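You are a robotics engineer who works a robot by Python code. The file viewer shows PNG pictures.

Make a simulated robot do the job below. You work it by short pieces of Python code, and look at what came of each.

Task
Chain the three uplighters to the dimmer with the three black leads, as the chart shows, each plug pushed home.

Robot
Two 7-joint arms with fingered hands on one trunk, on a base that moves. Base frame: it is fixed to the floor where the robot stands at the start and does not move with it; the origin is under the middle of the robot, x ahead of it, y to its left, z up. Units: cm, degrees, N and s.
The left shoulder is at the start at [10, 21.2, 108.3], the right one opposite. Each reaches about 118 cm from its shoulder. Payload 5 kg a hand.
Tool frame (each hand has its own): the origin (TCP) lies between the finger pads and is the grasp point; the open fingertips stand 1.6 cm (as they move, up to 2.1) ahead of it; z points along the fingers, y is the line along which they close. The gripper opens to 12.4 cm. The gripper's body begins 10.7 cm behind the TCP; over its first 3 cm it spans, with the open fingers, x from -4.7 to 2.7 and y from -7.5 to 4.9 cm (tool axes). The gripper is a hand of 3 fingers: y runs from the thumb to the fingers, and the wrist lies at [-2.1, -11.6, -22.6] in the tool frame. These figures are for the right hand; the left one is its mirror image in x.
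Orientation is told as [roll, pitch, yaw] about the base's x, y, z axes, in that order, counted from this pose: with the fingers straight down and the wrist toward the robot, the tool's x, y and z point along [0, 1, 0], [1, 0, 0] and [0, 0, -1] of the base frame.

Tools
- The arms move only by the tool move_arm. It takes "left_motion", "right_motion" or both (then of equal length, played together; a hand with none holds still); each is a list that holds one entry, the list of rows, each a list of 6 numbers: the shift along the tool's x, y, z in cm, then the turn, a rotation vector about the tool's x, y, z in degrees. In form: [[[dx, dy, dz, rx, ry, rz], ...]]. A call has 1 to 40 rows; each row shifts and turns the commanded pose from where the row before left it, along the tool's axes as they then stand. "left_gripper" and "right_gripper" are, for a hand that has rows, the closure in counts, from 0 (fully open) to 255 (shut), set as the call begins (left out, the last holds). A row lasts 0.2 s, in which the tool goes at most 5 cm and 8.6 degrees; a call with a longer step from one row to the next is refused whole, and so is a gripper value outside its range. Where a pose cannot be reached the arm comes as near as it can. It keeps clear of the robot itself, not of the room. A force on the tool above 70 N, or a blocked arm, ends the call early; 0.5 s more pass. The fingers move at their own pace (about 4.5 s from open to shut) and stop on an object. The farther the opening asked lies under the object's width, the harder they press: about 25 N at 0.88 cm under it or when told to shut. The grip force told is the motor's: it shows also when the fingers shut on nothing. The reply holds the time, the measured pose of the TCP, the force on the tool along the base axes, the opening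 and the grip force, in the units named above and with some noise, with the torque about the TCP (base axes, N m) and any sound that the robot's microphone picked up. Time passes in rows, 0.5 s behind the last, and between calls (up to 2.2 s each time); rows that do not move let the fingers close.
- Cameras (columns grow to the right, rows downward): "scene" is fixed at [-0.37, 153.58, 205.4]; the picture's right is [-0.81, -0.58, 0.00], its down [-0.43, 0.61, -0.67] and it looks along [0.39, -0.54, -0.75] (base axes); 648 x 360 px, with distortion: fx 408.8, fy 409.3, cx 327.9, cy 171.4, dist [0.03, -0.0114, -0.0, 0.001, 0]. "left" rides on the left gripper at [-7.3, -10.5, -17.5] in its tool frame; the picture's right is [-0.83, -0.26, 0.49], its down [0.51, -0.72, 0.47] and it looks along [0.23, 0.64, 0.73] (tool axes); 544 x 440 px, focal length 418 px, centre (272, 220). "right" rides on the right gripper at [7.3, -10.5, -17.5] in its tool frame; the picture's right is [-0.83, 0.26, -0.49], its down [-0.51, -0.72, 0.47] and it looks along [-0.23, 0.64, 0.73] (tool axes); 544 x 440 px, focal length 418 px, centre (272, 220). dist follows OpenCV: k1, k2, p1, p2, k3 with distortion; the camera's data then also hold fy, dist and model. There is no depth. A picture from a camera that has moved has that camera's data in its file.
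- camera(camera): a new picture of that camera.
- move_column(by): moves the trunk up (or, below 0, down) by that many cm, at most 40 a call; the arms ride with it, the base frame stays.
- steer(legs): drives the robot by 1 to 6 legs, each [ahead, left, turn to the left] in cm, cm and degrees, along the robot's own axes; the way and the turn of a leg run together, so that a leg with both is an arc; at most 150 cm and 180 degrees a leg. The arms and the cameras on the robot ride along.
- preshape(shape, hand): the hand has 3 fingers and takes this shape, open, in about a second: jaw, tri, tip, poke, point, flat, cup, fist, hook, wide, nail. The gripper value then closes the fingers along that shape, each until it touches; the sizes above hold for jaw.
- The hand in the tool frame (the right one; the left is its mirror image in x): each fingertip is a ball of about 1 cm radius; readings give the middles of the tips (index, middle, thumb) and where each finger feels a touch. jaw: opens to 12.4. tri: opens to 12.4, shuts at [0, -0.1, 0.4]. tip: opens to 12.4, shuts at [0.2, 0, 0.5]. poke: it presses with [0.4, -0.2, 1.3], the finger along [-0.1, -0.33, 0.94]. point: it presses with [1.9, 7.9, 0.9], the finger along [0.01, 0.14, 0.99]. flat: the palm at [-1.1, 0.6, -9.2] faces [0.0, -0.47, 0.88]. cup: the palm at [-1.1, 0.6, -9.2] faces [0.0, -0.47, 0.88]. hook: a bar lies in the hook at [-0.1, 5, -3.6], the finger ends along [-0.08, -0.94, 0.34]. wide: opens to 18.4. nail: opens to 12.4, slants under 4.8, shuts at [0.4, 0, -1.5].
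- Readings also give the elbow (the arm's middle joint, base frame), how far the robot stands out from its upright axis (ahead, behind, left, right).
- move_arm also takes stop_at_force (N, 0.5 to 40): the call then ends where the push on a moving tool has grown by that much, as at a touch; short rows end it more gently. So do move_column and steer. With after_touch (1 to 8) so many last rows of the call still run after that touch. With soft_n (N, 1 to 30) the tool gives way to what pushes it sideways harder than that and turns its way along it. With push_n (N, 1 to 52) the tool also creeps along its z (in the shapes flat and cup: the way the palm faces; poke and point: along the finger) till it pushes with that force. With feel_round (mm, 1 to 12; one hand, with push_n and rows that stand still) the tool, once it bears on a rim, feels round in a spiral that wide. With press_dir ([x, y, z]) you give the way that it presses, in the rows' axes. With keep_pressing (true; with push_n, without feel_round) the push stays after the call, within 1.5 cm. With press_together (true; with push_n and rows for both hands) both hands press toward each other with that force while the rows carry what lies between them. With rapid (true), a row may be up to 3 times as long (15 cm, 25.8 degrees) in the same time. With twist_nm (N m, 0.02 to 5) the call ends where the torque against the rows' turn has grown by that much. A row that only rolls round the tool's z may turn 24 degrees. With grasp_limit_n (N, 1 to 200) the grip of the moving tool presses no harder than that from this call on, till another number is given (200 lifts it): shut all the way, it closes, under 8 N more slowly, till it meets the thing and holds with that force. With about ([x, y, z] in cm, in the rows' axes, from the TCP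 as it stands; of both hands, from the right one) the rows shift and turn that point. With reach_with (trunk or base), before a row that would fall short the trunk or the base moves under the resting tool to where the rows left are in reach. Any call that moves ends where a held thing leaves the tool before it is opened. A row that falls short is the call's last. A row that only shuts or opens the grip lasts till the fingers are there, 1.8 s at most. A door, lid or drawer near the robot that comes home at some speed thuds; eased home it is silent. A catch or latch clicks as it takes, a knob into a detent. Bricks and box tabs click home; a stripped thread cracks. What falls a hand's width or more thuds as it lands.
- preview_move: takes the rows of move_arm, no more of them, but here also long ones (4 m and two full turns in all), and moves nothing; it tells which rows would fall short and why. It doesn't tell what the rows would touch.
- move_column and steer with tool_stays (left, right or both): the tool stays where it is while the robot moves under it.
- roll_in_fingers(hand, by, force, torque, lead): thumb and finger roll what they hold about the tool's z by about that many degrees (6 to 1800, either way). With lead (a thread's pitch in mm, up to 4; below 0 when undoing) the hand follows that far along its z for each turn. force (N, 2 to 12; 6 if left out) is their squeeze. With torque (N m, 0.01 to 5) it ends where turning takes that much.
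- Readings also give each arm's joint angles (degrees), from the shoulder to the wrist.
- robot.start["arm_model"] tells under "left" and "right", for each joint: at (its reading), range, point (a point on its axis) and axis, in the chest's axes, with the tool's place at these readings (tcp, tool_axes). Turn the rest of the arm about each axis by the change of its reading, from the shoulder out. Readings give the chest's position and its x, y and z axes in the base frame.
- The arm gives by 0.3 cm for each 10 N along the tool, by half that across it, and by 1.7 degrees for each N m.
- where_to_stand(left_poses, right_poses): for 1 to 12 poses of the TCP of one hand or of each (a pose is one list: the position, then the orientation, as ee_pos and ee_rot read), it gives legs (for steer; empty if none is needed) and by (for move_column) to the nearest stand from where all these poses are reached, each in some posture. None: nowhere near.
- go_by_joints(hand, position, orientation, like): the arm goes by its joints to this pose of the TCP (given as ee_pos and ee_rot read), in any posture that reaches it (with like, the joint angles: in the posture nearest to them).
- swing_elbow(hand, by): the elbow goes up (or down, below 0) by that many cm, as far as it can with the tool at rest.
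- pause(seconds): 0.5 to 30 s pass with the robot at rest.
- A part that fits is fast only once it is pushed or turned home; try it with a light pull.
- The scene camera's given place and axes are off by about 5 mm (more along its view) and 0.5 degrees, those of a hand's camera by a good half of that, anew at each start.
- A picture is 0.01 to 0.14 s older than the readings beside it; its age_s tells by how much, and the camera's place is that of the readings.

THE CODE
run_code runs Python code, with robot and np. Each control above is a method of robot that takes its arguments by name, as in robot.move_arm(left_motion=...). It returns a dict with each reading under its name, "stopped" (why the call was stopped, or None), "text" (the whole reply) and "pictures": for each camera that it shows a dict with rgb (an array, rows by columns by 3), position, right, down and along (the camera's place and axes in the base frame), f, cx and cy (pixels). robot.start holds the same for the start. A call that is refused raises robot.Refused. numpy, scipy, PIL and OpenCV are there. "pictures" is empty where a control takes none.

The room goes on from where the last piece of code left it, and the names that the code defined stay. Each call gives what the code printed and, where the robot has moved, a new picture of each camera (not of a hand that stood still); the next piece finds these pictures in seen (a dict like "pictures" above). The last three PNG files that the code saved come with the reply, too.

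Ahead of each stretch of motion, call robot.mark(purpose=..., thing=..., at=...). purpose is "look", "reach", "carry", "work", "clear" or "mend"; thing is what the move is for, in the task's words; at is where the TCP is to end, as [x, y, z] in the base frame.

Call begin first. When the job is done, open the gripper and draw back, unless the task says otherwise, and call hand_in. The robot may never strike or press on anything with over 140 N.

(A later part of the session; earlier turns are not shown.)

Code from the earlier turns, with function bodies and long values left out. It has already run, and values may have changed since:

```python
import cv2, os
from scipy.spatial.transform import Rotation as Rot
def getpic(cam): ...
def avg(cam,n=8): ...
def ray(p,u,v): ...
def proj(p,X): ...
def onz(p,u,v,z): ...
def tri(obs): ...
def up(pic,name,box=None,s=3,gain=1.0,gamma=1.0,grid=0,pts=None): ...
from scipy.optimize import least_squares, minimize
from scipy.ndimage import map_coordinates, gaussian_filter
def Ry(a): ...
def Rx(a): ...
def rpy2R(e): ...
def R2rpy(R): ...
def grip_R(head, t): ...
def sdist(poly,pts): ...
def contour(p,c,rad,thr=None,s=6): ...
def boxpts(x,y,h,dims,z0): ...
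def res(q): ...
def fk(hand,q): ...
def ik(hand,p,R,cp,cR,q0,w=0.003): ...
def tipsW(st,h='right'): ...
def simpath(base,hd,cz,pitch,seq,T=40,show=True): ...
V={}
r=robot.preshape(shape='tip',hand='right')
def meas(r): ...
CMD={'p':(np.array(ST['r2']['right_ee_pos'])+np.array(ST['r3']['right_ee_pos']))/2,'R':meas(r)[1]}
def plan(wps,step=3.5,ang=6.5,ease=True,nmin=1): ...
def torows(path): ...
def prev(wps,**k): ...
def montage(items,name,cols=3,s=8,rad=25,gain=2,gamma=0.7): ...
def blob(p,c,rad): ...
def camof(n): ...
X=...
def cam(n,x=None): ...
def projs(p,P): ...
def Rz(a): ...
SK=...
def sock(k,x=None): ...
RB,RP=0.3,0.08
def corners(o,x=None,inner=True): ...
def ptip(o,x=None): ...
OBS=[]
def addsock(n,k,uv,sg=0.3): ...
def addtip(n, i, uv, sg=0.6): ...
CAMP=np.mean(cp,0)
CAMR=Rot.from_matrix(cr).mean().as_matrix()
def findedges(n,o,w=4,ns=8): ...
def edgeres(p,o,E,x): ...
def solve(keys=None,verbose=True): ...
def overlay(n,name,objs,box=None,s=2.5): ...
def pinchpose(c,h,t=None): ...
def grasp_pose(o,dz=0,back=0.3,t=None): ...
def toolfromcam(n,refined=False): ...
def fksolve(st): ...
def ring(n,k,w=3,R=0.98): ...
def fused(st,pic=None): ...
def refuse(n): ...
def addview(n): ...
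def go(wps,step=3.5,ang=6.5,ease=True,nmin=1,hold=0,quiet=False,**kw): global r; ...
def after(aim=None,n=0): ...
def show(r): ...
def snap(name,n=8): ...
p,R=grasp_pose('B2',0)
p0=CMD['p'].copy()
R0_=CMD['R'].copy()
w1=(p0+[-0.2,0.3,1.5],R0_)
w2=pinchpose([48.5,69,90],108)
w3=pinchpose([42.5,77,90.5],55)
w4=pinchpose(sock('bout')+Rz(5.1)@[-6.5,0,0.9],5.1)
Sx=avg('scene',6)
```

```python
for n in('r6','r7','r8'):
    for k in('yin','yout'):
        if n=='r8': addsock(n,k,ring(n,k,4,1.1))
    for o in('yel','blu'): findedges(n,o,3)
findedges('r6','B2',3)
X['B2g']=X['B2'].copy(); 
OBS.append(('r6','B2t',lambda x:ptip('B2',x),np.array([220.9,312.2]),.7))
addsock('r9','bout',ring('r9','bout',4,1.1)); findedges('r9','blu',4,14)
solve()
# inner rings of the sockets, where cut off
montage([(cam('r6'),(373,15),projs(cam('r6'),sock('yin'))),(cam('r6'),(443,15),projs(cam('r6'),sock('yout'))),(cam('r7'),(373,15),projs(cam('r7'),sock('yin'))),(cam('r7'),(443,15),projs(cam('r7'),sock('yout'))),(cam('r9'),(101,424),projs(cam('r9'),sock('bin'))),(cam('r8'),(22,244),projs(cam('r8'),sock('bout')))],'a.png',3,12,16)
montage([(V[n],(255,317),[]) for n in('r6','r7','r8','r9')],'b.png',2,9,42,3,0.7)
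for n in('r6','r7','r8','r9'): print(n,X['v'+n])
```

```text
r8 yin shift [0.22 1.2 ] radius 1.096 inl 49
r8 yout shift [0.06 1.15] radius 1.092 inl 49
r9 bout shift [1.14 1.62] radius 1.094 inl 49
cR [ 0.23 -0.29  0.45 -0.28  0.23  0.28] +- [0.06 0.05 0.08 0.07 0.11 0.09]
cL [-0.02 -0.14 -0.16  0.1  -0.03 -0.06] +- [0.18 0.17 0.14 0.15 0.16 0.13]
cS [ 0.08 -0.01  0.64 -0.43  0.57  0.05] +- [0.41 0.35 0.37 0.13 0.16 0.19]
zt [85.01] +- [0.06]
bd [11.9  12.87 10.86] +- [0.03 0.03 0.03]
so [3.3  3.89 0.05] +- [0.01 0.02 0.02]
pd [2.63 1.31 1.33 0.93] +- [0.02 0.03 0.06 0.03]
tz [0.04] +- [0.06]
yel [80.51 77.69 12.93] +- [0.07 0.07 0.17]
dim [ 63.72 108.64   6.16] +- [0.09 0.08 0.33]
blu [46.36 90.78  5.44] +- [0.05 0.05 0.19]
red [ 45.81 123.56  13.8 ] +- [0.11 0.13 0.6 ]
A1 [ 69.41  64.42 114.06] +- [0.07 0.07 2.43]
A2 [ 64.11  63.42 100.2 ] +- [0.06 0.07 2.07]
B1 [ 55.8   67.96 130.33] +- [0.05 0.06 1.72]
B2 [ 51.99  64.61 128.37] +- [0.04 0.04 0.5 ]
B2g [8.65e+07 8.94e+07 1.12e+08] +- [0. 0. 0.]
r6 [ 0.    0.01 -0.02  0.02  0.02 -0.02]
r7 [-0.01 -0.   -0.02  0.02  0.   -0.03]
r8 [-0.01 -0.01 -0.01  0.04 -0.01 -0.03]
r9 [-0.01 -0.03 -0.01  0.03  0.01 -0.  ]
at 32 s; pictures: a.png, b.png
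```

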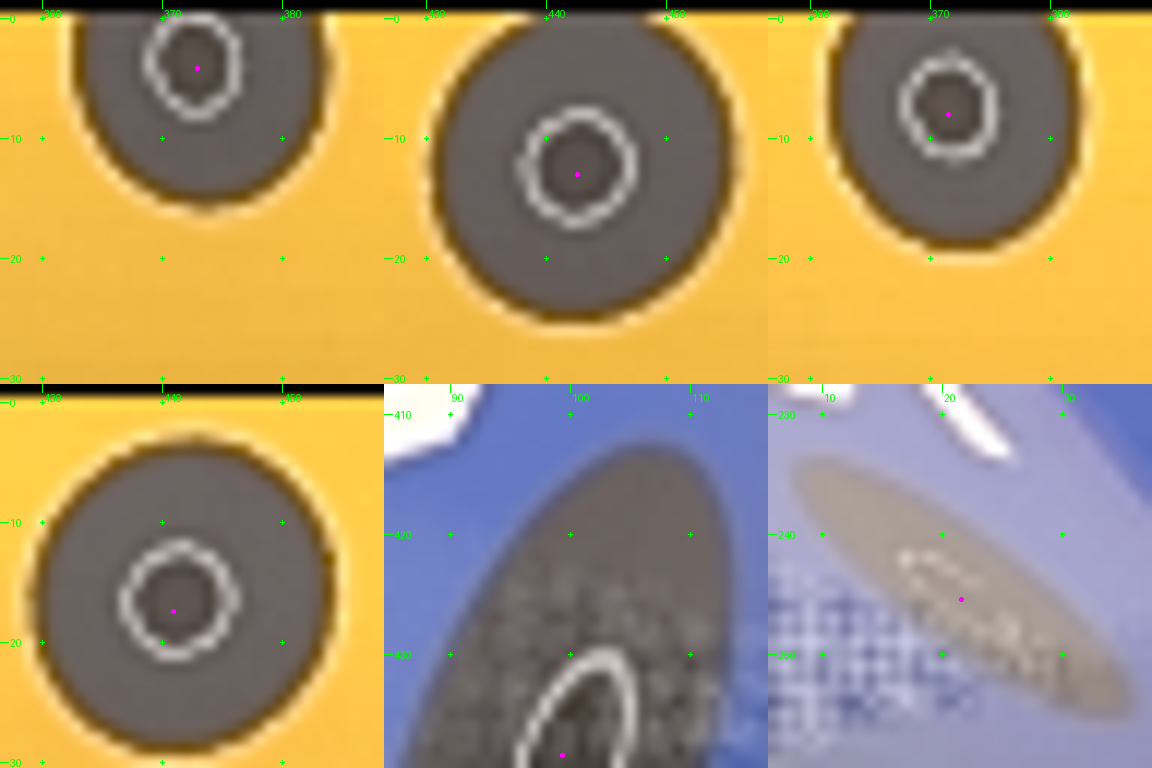

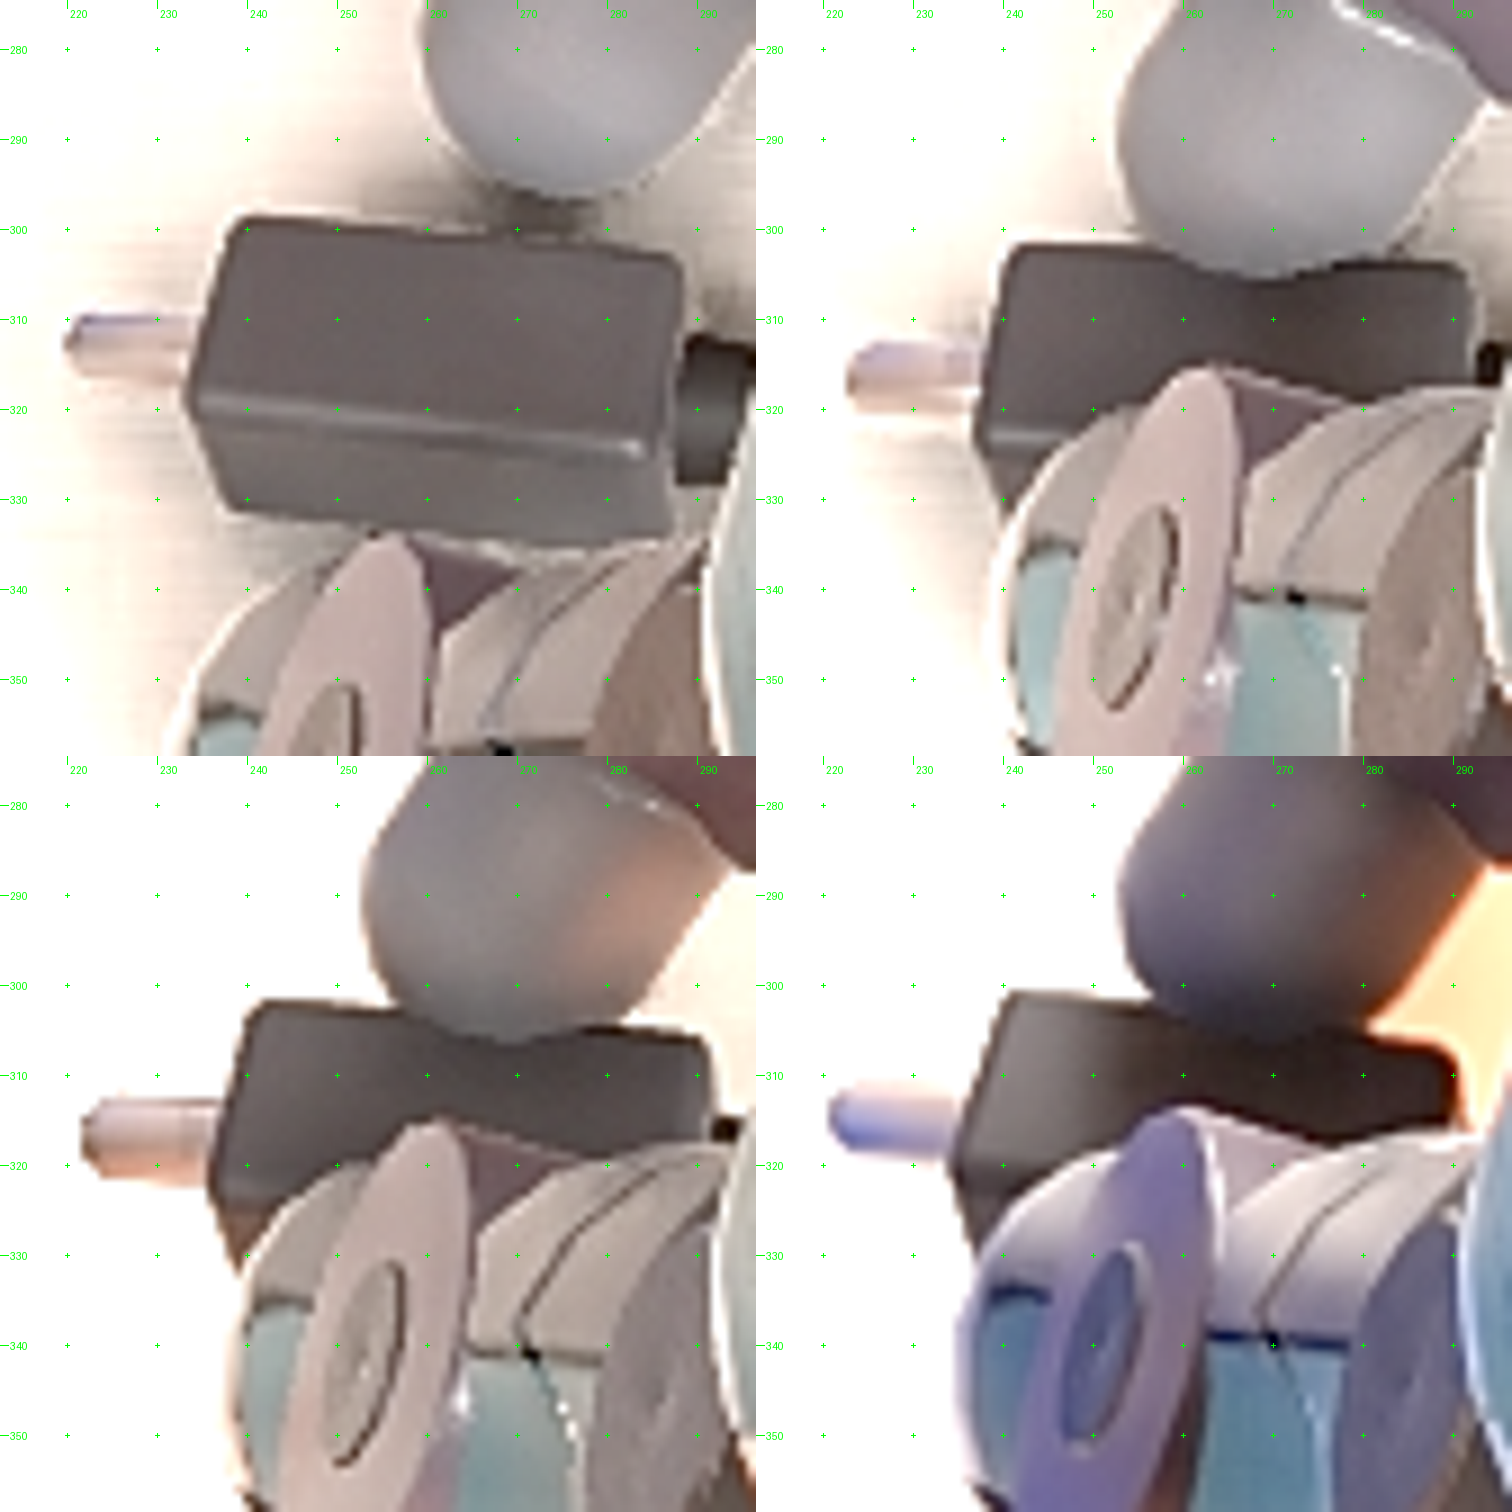

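```python
del X['B2g']
for n,k,uv in [('r6','yin',(372.6,3.8)),('r6','yout',(442.7,12.3)),('r7','yin',(371.6,7.3)),('r7','yout',(441.4,16.3)),('r8','bout',(21.7,244.5))]: addsock(n,k,uv,.4)
solve(['cR','zt','bd','so','pd','tz','yel','blu','B2']+[k for k in X if k[0]=='v'])
def camtool():
    c=X['cR']; A=CAMR@cv2.Rodrigues(np.radians(c[3:]))[0]
    return dict(position=CAMP+CAMR@c[:3],right=A[:,0],down=A[:,1],along=A[:,2],f=417.6,cx=272.,cy=220.)
def plugsegs():
    l,w,h,b=X['pd']; a=np.array([l,w,h])/2-RP; rb=0.25
    # (p0,p1,radius,outward hint in picture,t list)
    return [(a*[1,-1,1],a*[-1,-1,1],RP,(0,-1),[.03,.07,.11,.15,.19,.88,.92,.96]),
            (a*[1,-1,1],a*[1,1,1],RP,(-1,0),[.1,.25,.4,.55,.7,.85]),
            (a*[1,1,1],a*[1,1,-1],RP,(-1,0),[.15,.35,.55]),
            (a*[-1,-1,1],a*[-1,-1,-1],RP,(1,0),[.15,.35,.55]),
            (np.array([l/2,0,0]),np.array([l/2+b,0,0]),rb,(0,-1),[.4,.5,.6,.7]),
            (np.array([l/2,0,0]),np.array([l/2+b,0,0]),rb,(0,1),[.4,.5,.6,.7]),
            (np.array([l/2+b,-.1,.05]),np.array([l/2+b,.1,-.05]),0.04,(-1,0),[.3,.5,.7])]
def segeval(ct,pp,RR):
    out=[]
    for p0,p1,rr,hint,ts in plugsegs():
        P=np.array([p0+(p1-p0)*t for t in [0,1]+ts])@RR.T+pp; uv=projs(ct,P); d=uv[1]-uv[0]; nn=np.array([d[1],-d[0]])/np.linalg.norm(d)
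        if nn@hint<0: nn=-nn
        for q,Q in zip(uv[2:],P[2:]): out.append(np.r_[q+nn*rr*417.6/((Q-ct['position'])@ct['along']),nn])
    return np.array(out)
def fitplug(n,pp0,RR0,sig,start=None,bias=None,draw=None):
    ct=camtool(); img=V[n]['rgb']**0.7*4; piv=np.array([-0.3,0,0.45]); v=np.zeros(6) if start is None else np.array(start,float)
    def pose(v):
        RR=RR0@cv2.Rodrigues(np.radians(v[3:]))[0]; return pp0+RR0@(piv+v[:3])-RR@piv,RR
    for w in (4,2.5,1.5):
        E=segeval(ct,*pose(v)); Q=[]; ok=[]
        for e in E:
            s=np.arange(-w-1,w+1.01,.1); pr=np.array([map_coordinates(img[:,:,c],[e[1]+s*e[3],e[0]+s*e[2]],order=1) for c in range(3)])
            g=gaussian_filter(pr,(0,6),order=(0,1)).mean(0)[10:-10]*10; i=g.argmax(); Q.append(e[:2]+s[10+i]*e[2:]); ok.append(g[i]>3 and 0<i<len(g)-1)
        Q=np.array(Q); ok=np.array(ok)
        def f(v):
            E=segeval(ct,*pose(v)); e=(((Q-E[:,:2])*E[:,2:]).sum(1))[ok]/0.4
            return np.r_[np.sign(e)*np.sqrt(4*np.log1p(e*e/4)),v/np.array(sig)]
        s=least_squares(f,v); v=s.x
    sd=np.sqrt(np.diag(np.linalg.inv(s.jac.T@s.jac))); pp,RR=pose(v); E=segeval(ct,pp,RR)
    print(n,'d',v,'sd',sd,'rms %.2f'%np.sqrt(np.mean((((Q-E[:,:2])*E[:,2:]).sum(1))[ok]**2)),ok.sum(),'tip(tool)',pp+RR@[X['pd'][0]/2+X['pd'][3],0,0])
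    if draw is not None: draw.append((V[n],(255,317),np.r_[E[:,:2]]))
    return pp,RR,v
def ontable(n,o):
    p,R=toolfromcam(n,True); return R.T@(np.array([X[o][0],X[o][1],X['zt'][0]+X['pd'][2]/2])-p),R.T@Rz(X[o][2])
D=[]
pp7,RR7,_=fitplug('r7',*ontable('r7','B2'),[.3,.3,.02,3,1,5],draw=D)
pp8,RR8,v8=fitplug('r8',pp7,RR7,[.15,.08,.08,3,4,4],draw=D)
pp9,RR9,v9=fitplug('r9',pp7,RR7,[.15,.08,.08,3,4,4],start=v8,draw=D)
montage(D,'a.png',2,9,42,2,0.7)
print(sock('bout'))
```

```text
cR [ 0.23 -0.27  0.46 -0.25  0.22  0.29] +- [0.04 0.04 0.05 0.06 0.06 0.04]
zt [85.01] +- [0.04]
bd [11.9  12.88 10.87] +- [0.02 0.02 0.02]
so [3.3  3.92 0.05] +- [0.01 0.02 0.01]
pd [2.63 1.31 1.33 0.93] +- [0.02 0.03 0.05 0.03]
tz [0.06] +- [0.05]
yel [80.5  77.69 12.96] +- [0.03 0.02 0.12]
blu [46.37 90.79  5.45] +- [0.02 0.03 0.15]
B2 [ 51.99  64.61 128.37] +- [0.02 0.02 0.49]
r7 d [-0.04 -0.07  0.   -1.84 -0.55  3.41] sd [0.01 0.02 0.02 2.15 0.66 0.49] rms 0.61 30 tip(tool) [ 1.65 -0.16  2.5 ]
r8 d [ 0.03  0.07  0.03  2.15 -1.07 -1.2 ] sd [0.02 0.04 0.07 2.14 0.85 0.55] rms 0.35 29 tip(tool) [ 1.72 -0.2   2.46]
r9 d [ 0.08  0.09  0.04  2.62 -2.71 -4.13] sd [0.02 0.04 0.07 2.15 0.87 0.54] rms 0.39 30 tip(tool) [ 1.82 -0.1   2.43]
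[46.63 87.5  88.93]
at 32 s; pictures: a.png
```

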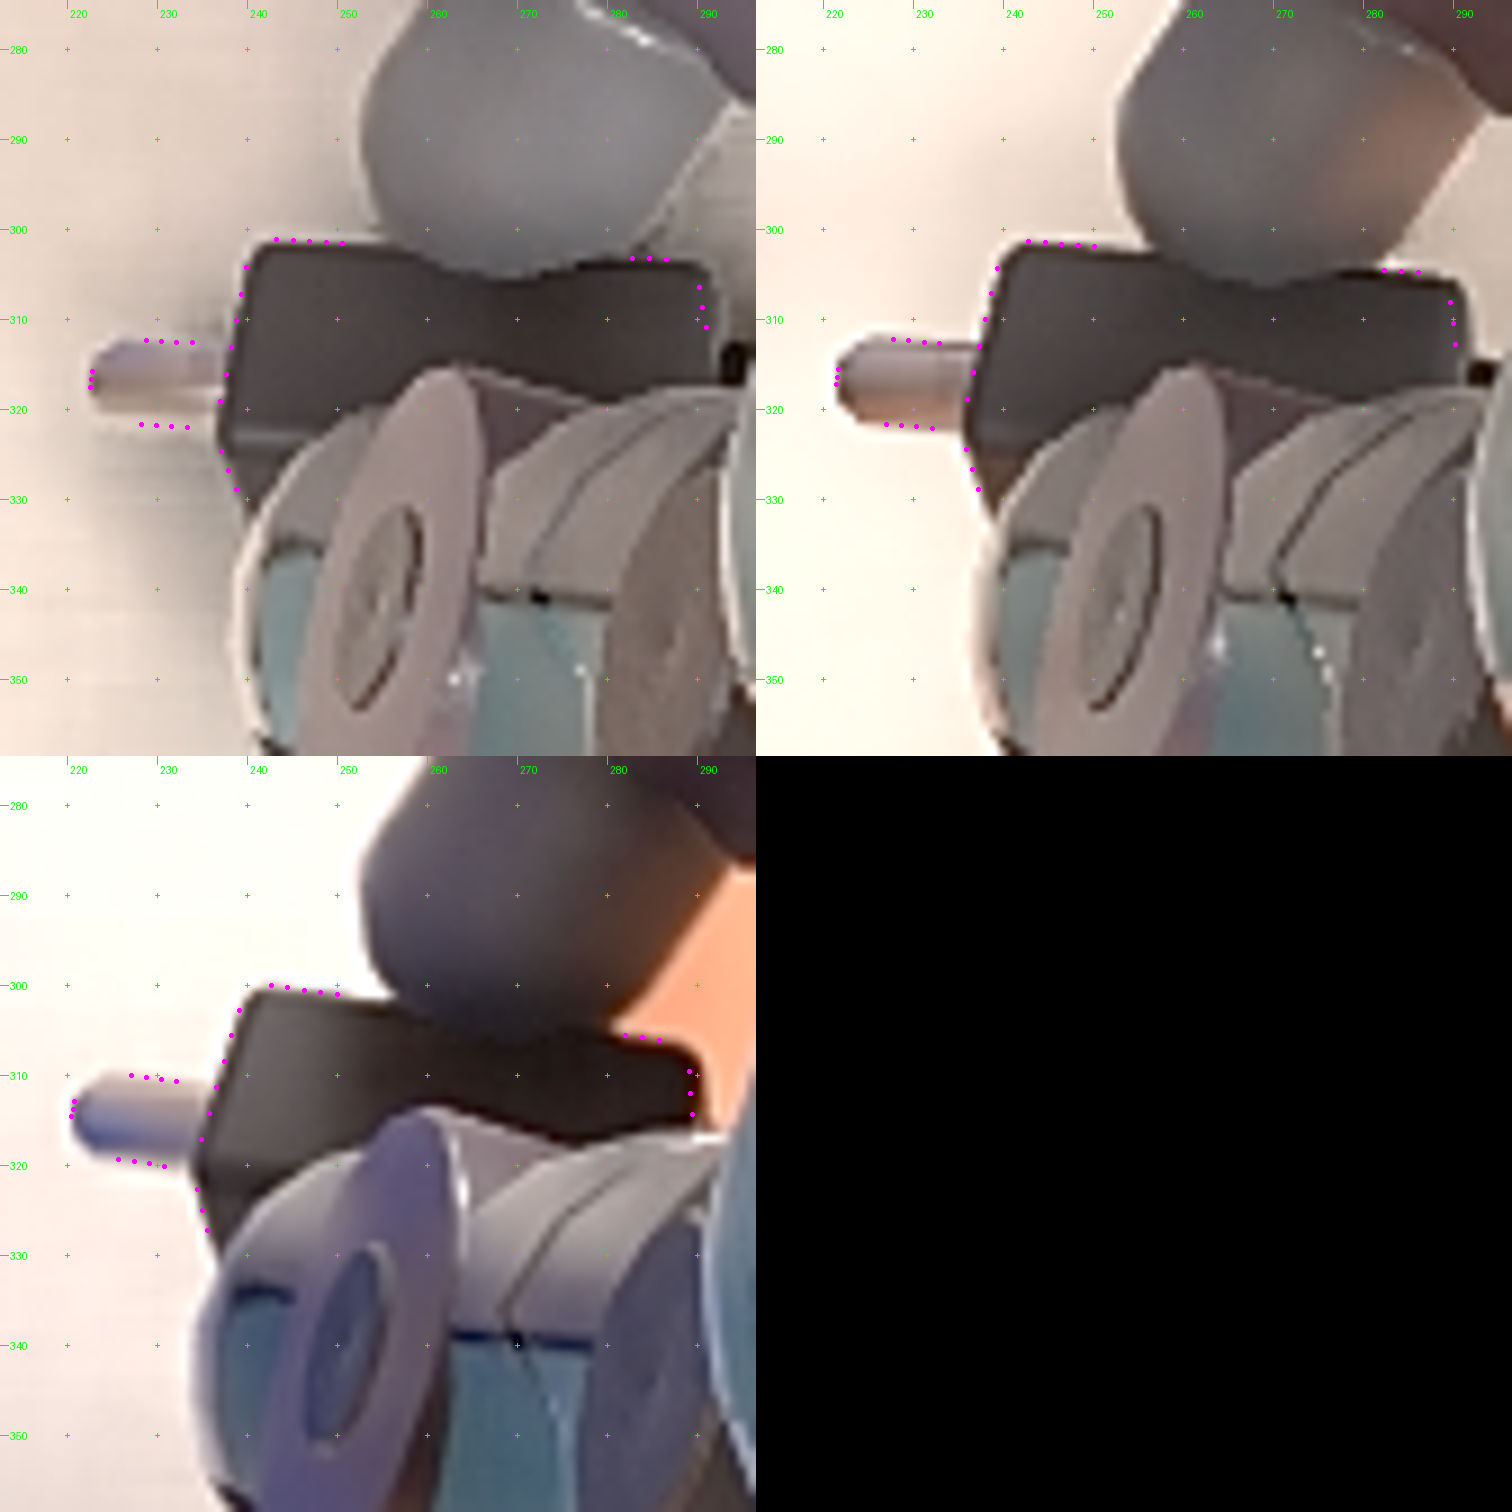

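```python
def aimpose(k,pp,RR,gap,R=None,off=(0,0)):
    R=CMD['R'] if R is None else R; h=X[SK[k][0]][2]; a=Rz(h)[:,0]; d=R@RR[:,0]
    R2=Rot.from_rotvec(np.cross(d,a)).as_matrix()@R
    tip=pp+RR@[X['pd'][0]/2+X['pd'][3],0,0]
    return sock(k)+Rz(h)@[-gap,off[0],off[1]]-R2@tip,R2
def relsock(n,k,pp,RR):
    p,R=toolfromcam(n,True); B=Rz(X[SK[k][0]][2]); tip=p+R@(pp+RR@[X['pd'][0]/2+X['pd'][3],0,0]); d=B.T@R@RR[:,0]
    e=B.T@(tip-sock(k)); print('tip rel socket (in,left,up)',e,'yaw,pitch',np.degrees(d[1:])); return e
def locate(n,k,keys=()):
    b=SK[k][0]; addsock(n,k,ring(n,k,4,1.1),.25); findedges(n,b,3,12); solve(['v'+n]+list(keys)); print('view',X['v'+n]); CMD['p'],CMD['R']=toolfromcam(n,True)
CMD['p'],CMD['R']=toolfromcam('r9',True); relsock('r9','bout',pp9,RR9)
go([aimpose('bout',pp9,RR9,0.6)],step=1.2)
snap('r10'); locate('r10','bout')
D=[]; pp,RR,v=fitplug('r10',pp7,RR7,[.15,.08,.08,3,4,4],start=v9,draw=D); relsock('r10','bout',pp,RR)
up(V['r10'],'a.png',(160,260,320,380),8,2,0.7,10,np.r_[D[0][2],projs(cam('r10'),sock('bout'))])
```

```text
tip rel socket (in,left,up) [-4.06 -0.09  0.45] yaw,pitch [-0.41  3.31]
stopped None
t 34.0
right_ee_pos [43.1, 87.29, 89.89]
right_ee_rot [34.6, -0.2, -88.3]
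right_ft_force [-0.4, 0.0, 0.7]
right_wrist_torque [0.02, -0.04, -0.02]
right_gripper_width 1.02
right_grasp_force 10.9
right_fingertips [[0.29, 1.38, 0.41], [-1.21, -0.33, -7.22], [0.17, -1.49, 0.27]]
right_touch [[0.18, 0.64, 0.49], None, [0.19, -0.7, 0.37]]
right_joint angles [32.8, -1.3, -40.3, 122.4, -48.4, -113.2, 104.7]
right_elbow [-1.22, 77.77, 81.41]
chest position [-10.63, 97.29, 128.78]
pos [43.2  87.26 89.84] meas-aim [ 0.04  0.01 -0.05] [ 0.18 -0.01 -0.28] rows 5
r10 bout shift [ 0.79 -0.46] radius 1.057 inl 26
view [-0.02  0.   -0.04 -0.01 -0.01  0.03]
r10 d [ 0.08  0.08  0.02  3.7  -0.69 -4.7 ] sd [0.02 0.04 0.07 2.16 0.85 0.56] rms 0.38 29 tip(tool) [ 1.75 -0.08  2.51]
tip rel socket (in,left,up) [-0.57  0.01 -0.13] yaw,pitch [-0.89 -1.99]
at 34 s; pictures: scene, right, a.png
```

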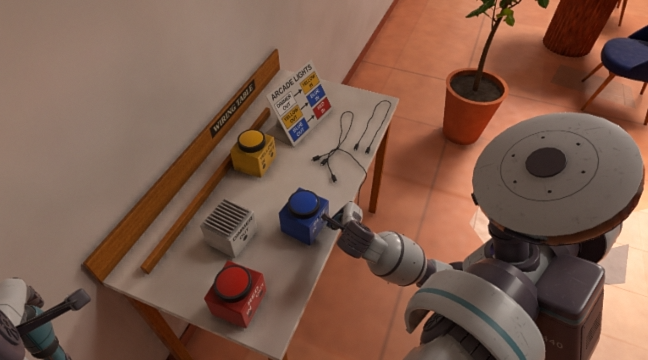

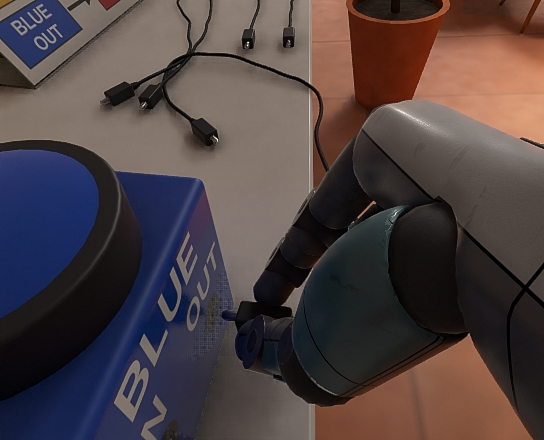

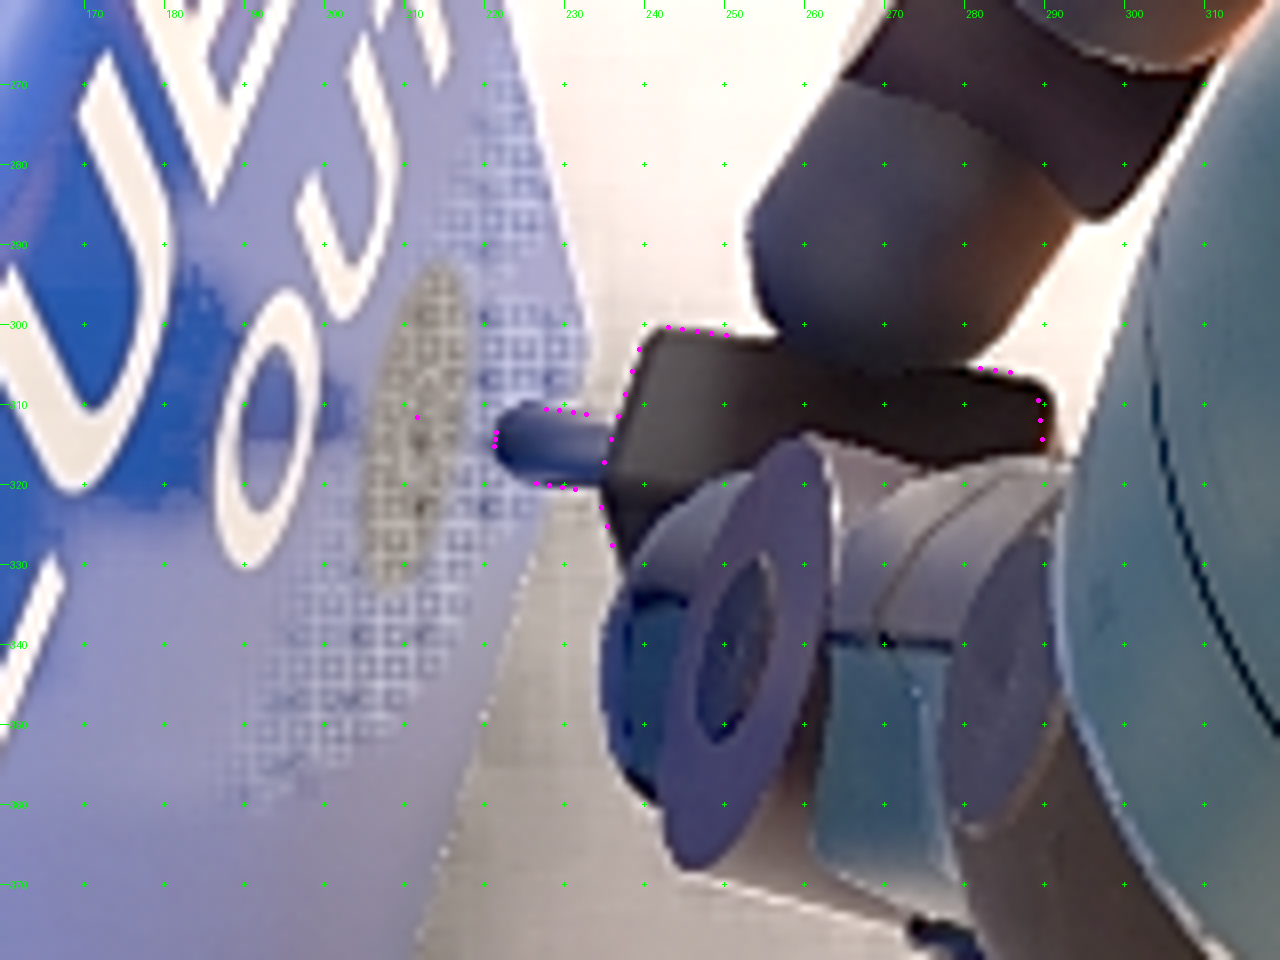

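```python
OBS.pop(); addsock('r10','bout',(211.1,312.7),.25); solve(['vr10']); CMD['p'],CMD['R']=toolfromcam('r10',True)
pp=(pp+pp9)/2; RR=Rot.from_matrix([RR,RR9]).mean().as_matrix(); relsock('r10','bout',pp,RR)
robot.mark(purpose='work',thing='plug into the blue uplighter OUT',at=[float(a) for a in aimpose('bout',pp,RR,-0.95)[0]])
go([aimpose('bout',pp,RR,0.25),aimpose('bout',pp,RR,-1.3)],step=0.17,ease=False,stop_at_force=7)
snap('r11')
D=[]; pp2,RR2,v2=fitplug('r11',pp7,RR7,[.3,.1,.1,3,6,6],start=v,draw=D); relsock('r11','bout',pp2,RR2); relsock('r11','bout',pp,RR)
up(V['r11'],'a.png',(160,260,320,380),8,2,0.7,10,np.r_[D[0][2],projs(cam('r11'),sock('bout'))])
```

```text
tip rel socket (in,left,up) [-0.56 -0.04 -0.08] yaw,pitch [-0.58 -0.99]
stopped stopped in row 10 (right hand): the force on the tool changed by as much as was asked; the commanded pose now lies on the row's line, as far along as the tool got
t 36.6
right_ee_pos [44.18, 87.23, 90.21]
right_ee_rot [35.4, -0.3, -87.9]
right_ft_force [-1.1, -1.8, -0.9]
right_wrist_torque [0.02, 0.03, -0.09]
right_gripper_width 0.93
right_grasp_force 24.9
right_fingertips [[0.54, 1.39, 0.49], [-1.21, -0.22, -7.08], [-0.04, -1.35, 0.23]]
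right_touch [[0.29, 0.77, 0.53], None, [-0.03, -0.6, 0.43]]
right_joint angles [33.4, -1.7, -39.9, 121.5, -48.2, -112.0, 104.7]
right_elbow [-0.64, 78.18, 81.31]
chest position [-10.79, 97.33, 128.8]
stopped in row 10 (right hand) the force on the tool changed by as much as was asked; the commanded pose now lies on the row's line, as far along as the tool got
pos [44.16 87.35 90.14] meas-aim [-0.88 -0.08  0.24] [-0.17  0.24 -0.17] rows 11
r11 d [ -0.06   0.03   0.02   1.68 -12.78   5.08] sd [0.02 0.04 0.07 2.66 1.14 0.62] rms 0.47 26 tip(tool) [ 1.95 -0.44  1.98]
tip rel socket (in,left,up) [0.28 0.35 0.71] yaw,pitch [ 9.38 10.63]
tip rel socket (in,left,up) [ 0.41 -0.    0.22] yaw,pitch [-0.17 -0.26]
at 37 s; pictures: scene, right, a.png
```

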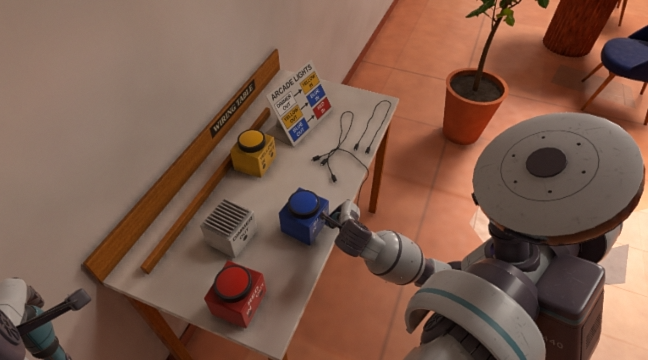

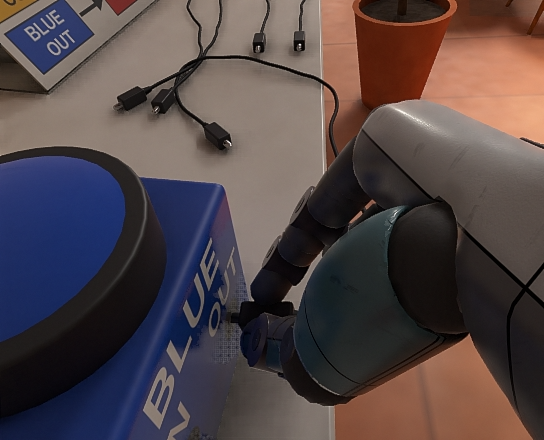

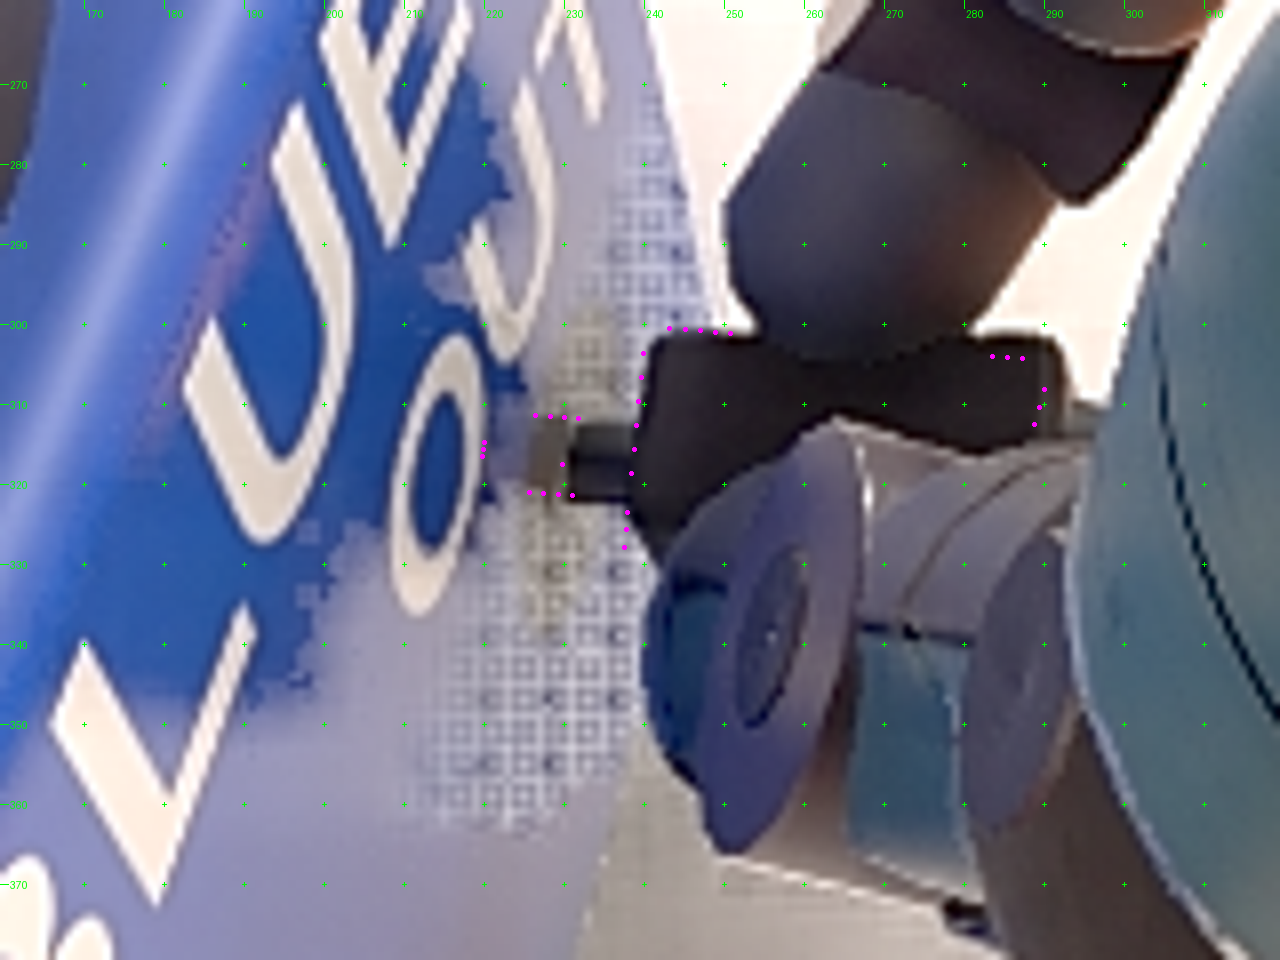

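```python
def fitplug(n,pp0,RR0,sig,start=None,draw=None,insock=None,skip=(),ws=(4,2.5,1.5)):
    ct=camtool(); img=V[n]['rgb']**0.7*4; piv=np.array([-0.3,0,0.45]); v=np.zeros(6) if start is None else np.array(start,float)
    if insock:
        p,R=toolfromcam(n,True); st_=R.T@(sock(insock)-p)
    def pose(v):
        RR=RR0@cv2.Rodrigues(np.radians(v[3:]))[0]; return pp0+RR0@(piv+v[:3])-RR@piv,RR
    for w in ws:
        E=segeval(ct,*pose(v)); Q=[]; ok=[]
        for e in E:
            s=np.arange(-w-1,w+1.01,.1); pr=np.array([map_coordinates(img[:,:,c],[e[1]+s*e[3],e[0]+s*e[2]],order=1) for c in range(3)])
            g=gaussian_filter(pr,(0,6),order=(0,1)).mean(0)[10:-10]*10; i=g.argmax(); Q.append(e[:2]+s[10+i]*e[2:]); ok.append(g[i]>3 and 0<i<len(g)-1)
        Q=np.array(Q); ok=np.array(ok); ok[list(skip)]=False
        if insock: ok[[22,23,26,27,28,29,30]]=False
        def f(v):
            pp,RR=pose(v); E=segeval(ct,pp,RR); e=(((Q-E[:,:2])*E[:,2:]).sum(1))[ok]/0.4
            ex=(RR.T@(st_-pp))[1:]/0.05 if insock else []
            return np.r_[np.sign(e)*np.sqrt(4*np.log1p(e*e/4)),v/np.array(sig),ex]
        s=least_squares(f,v); v=s.x
    sd=np.sqrt(np.diag(np.linalg.inv(s.jac.T@s.jac))); pp,RR=pose(v); E=segeval(ct,pp,RR)
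    print(n,'d',v,'sd',sd,'rms %.2f'%np.sqrt(np.mean((((Q-E[:,:2])*E[:,2:]).sum(1))[ok]**2)),ok.sum(),'tip(tool)',pp+RR@[X['pd'][0]/2+X['pd'][3],0,0])
    if draw is not None: draw.append((V[n],(255,317),np.r_[E[:,:2]]))
    return pp,RR,v
addsock('r11','bout',(230.3,318.3),.4); findedges('r11','blu',3,12); solve(['vr11']); print(X['vr11']); CMD['p'],CMD['R']=toolfromcam('r11',True)
D=[]; pp2,RR2,v2=fitplug('r11',pp7,RR7,[.3,.1,.1,3,6,6],start=[0,0,0.05,0,2,3],draw=D,insock='bout'); relsock('r11','bout',pp2,RR2)
up(V['r11'],'a.png',(160,260,320,380),8,2,0.7,10,np.r_[D[0][2],projs(cam('r11'),sock('bout'))])
```

```text
[-0.03 -0.01  0.03  0.02 -0.01 -0.01]
r11 d [-0.04 -0.04  0.09 -0.84  4.79  0.19] sd [0.01 0.04 0.07 2.12 1.76 1.06] rms 0.46 22 tip(tool) [ 1.52 -0.11  2.54]
tip rel socket (in,left,up) [ 0.28 -0.   -0.  ] yaw,pitch [ 4.21 -6.76]
at 37 s; pictures: a.png
```

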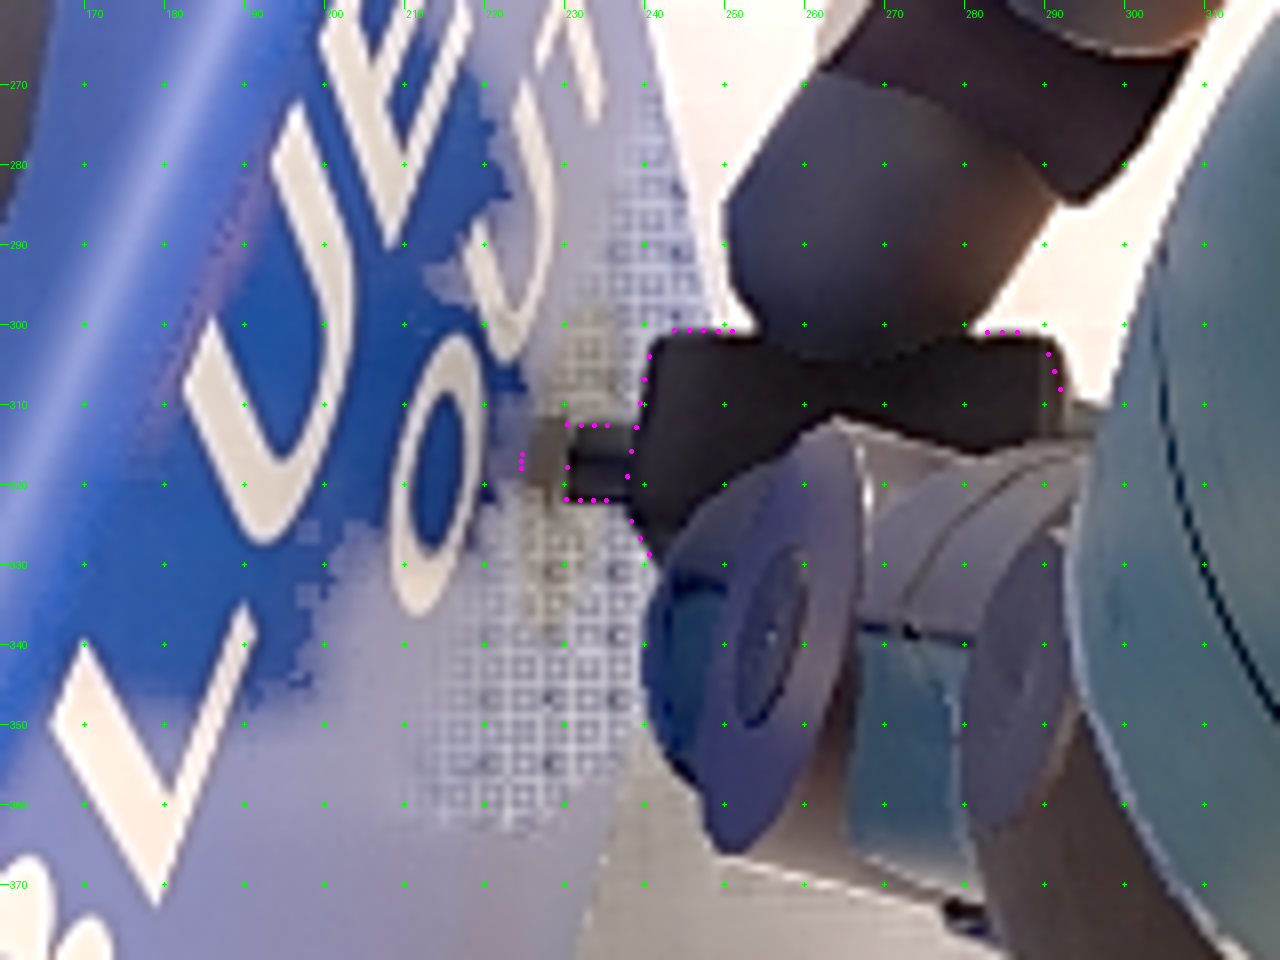

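```python
go([aimpose('bout',pp2,RR2,-0.4),aimpose('bout',pp2,RR2,-1.45,off=(0,-0.12))],step=0.15,ang=3,ease=False,stop_at_force=18)
snap('r12')
D=[]; pp3,RR3,v3=fitplug('r12',pp7,RR7,[.3,.1,.1,3,6,6],start=v2,draw=D,insock='bout'); relsock('r12','bout',pp3,RR3); relsock('r12','bout',pp2,RR2)
up(V['r12'],'a.png',(160,260,320,380),8,2.5,0.7,10,np.r_[D[0][2],projs(cam('r12'),sock('bout'))]); overlay('r12','b.png',['blu'],s=2)
```

```text
stopped None
t 38.9
right_ee_pos [44.84, 87.49, 89.83]
right_ee_rot [42.3, 0.1, -92.0]
right_ft_force [-14.4, -3.3, 4.2]
right_wrist_torque [0.0, 0.06, -0.08]
right_gripper_width 0.93
right_grasp_force 24.8
right_fingertips [[0.38, 1.44, 0.46], [-1.21, -0.22, -7.08], [-0.04, -1.35, 0.23]]
right_touch [[0.38, 0.78, 0.5], None, [0.07, -0.61, 0.31]]
right_joint angles [31.5, -2.0, -41.0, 119.8, -52.5, -107.8, 112.9]
right_elbow [-2.21, 78.51, 81.18]
chest position [-10.99, 97.09, 128.88]
heard snap
pos [44.67 87.5  89.82] meas-aim [-0.57 -0.13  0.14] [-0.22 -0.16  0.12] rows 10
r12 d [ 0.1  -0.11 -0.04  0.95 -0.44  5.16] sd [0.01 0.04 0.06 2.69 2.06 1.21] rms 0.56 17 tip(tool) [ 1.69 -0.3   2.56]
tip rel socket (in,left,up) [1.04 0.09 0.13] yaw,pitch [5.34 5.14]
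tip rel socket (in,left,up) [ 0.87 -0.07  0.02] yaw,pitch [0.13 0.12]
at 39 s; pictures: scene, right, a.png, b.png
```

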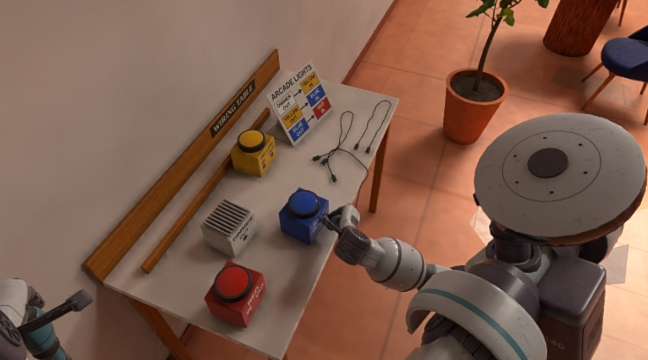

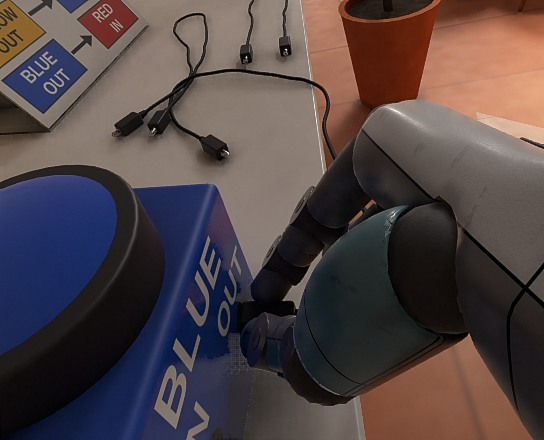

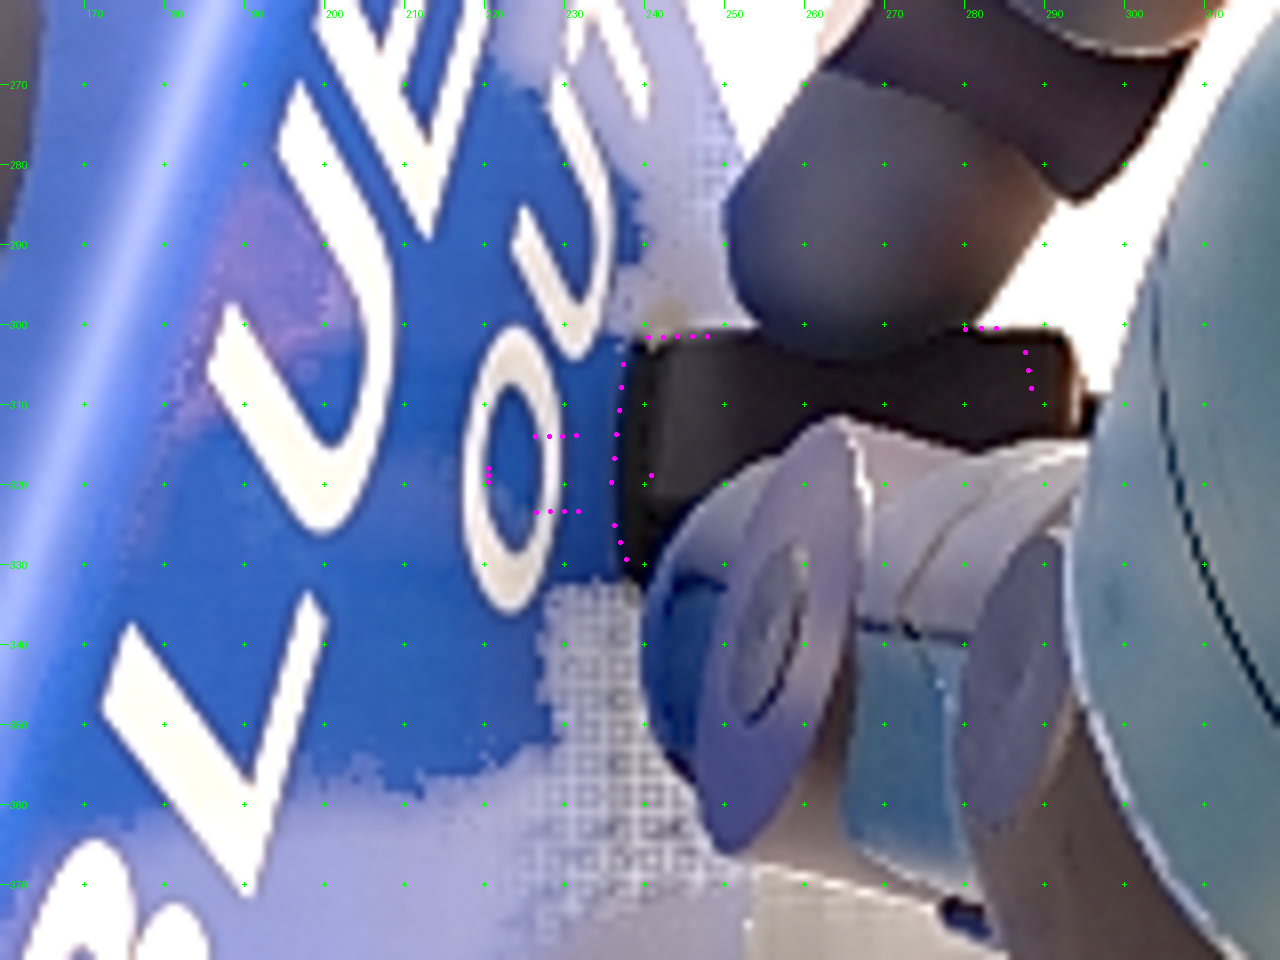

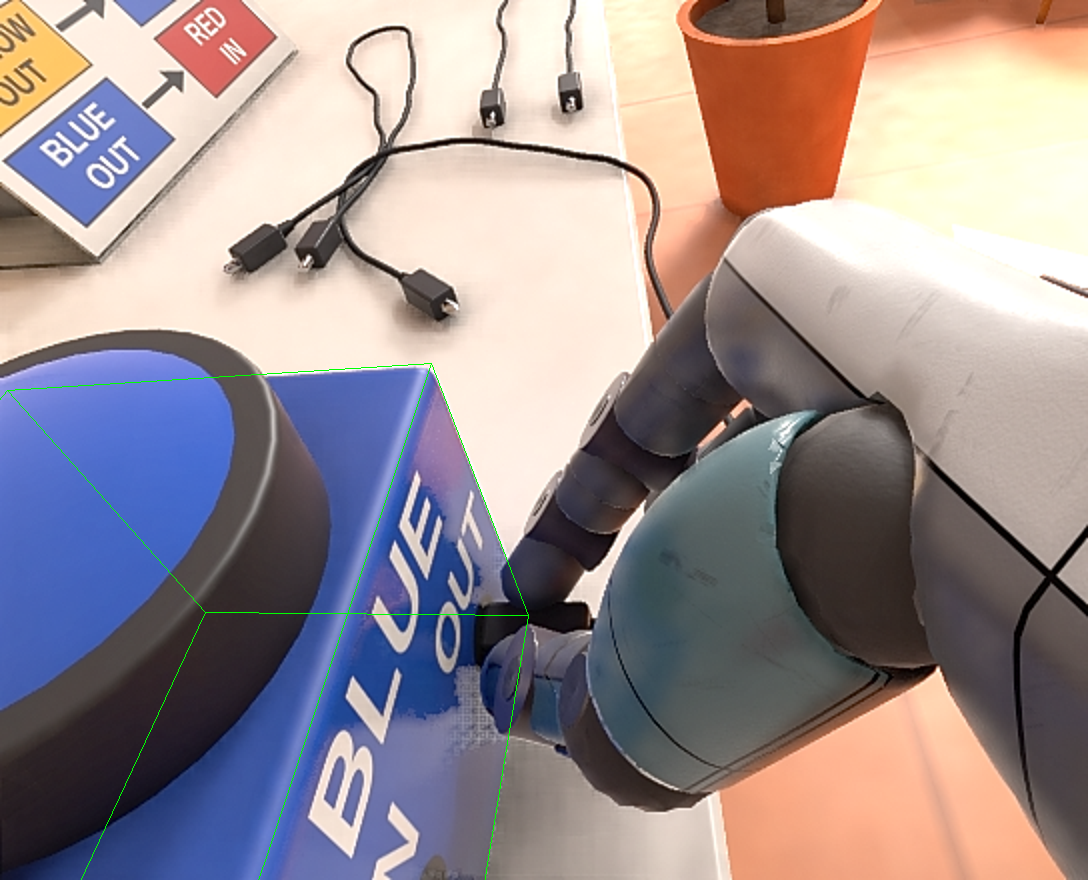

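```python
B=Rz(X['blu'][2])
go([(CMD['p']+B@[-0.68,-0.08,0.14],CMD['R'])],step=0.25,ease=False,hold=2)
snap('r13')
D=[]; pp3,RR3,v3=fitplug('r13',pp7,RR7,[.3,.1,.1,3,6,6],start=v2-[.05,0,0,0,0,0],draw=D,insock='bout',skip=range(8,17),ws=(2.5,1.5)); relsock('r13','bout',pp3,RR3)
up(V['r13'],'a.png',(160,260,320,380),8,3,0.7,10,np.r_[D[0][2],projs(cam('r13'),sock('bout'))])
```

```text
stopped None
t 40.0
right_ee_pos [44.54, 87.57, 89.71]
right_ee_rot [42.4, 0.1, -91.9]
right_ft_force [-1.7, -1.5, 2.7]
right_mean force [-2.61, -0.2, 2.85]
right_wrist_torque [-0.01, 0.02, -0.01]
right_gripper_width 0.92
right_grasp_force 25.2
right_fingertips [[0.47, 1.38, 0.59], [-1.21, -0.22, -7.08], [0.17, -1.39, 0.32]]
right_touch [[0.44, 0.76, 0.48], None, [0.13, -0.61, 0.36]]
right_joint angles [31.4, -1.4, -41.4, 120.3, -52.3, -108.0, 113.2]
right_elbow [-2.08, 77.84, 81.22]
chest position [-10.74, 97.29, 128.93]
pos [44.52 87.57 89.72] meas-aim [ 0.52  0.21 -0.24] [-0.01 -0.08  0.16] rows 5
r13 d [-0.02 -0.08 -0.02 -0.39 -0.78  2.16] sd [0.02 0.04 0.07 2.89 2.32 1.37] rms 0.28 11 tip(tool) [ 1.64 -0.17  2.47]
tip rel socket (in,left,up) [0.79 0.07 0.07] yaw,pitch [2.53 5.66]
at 40 s; pictures: scene, a.png
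```

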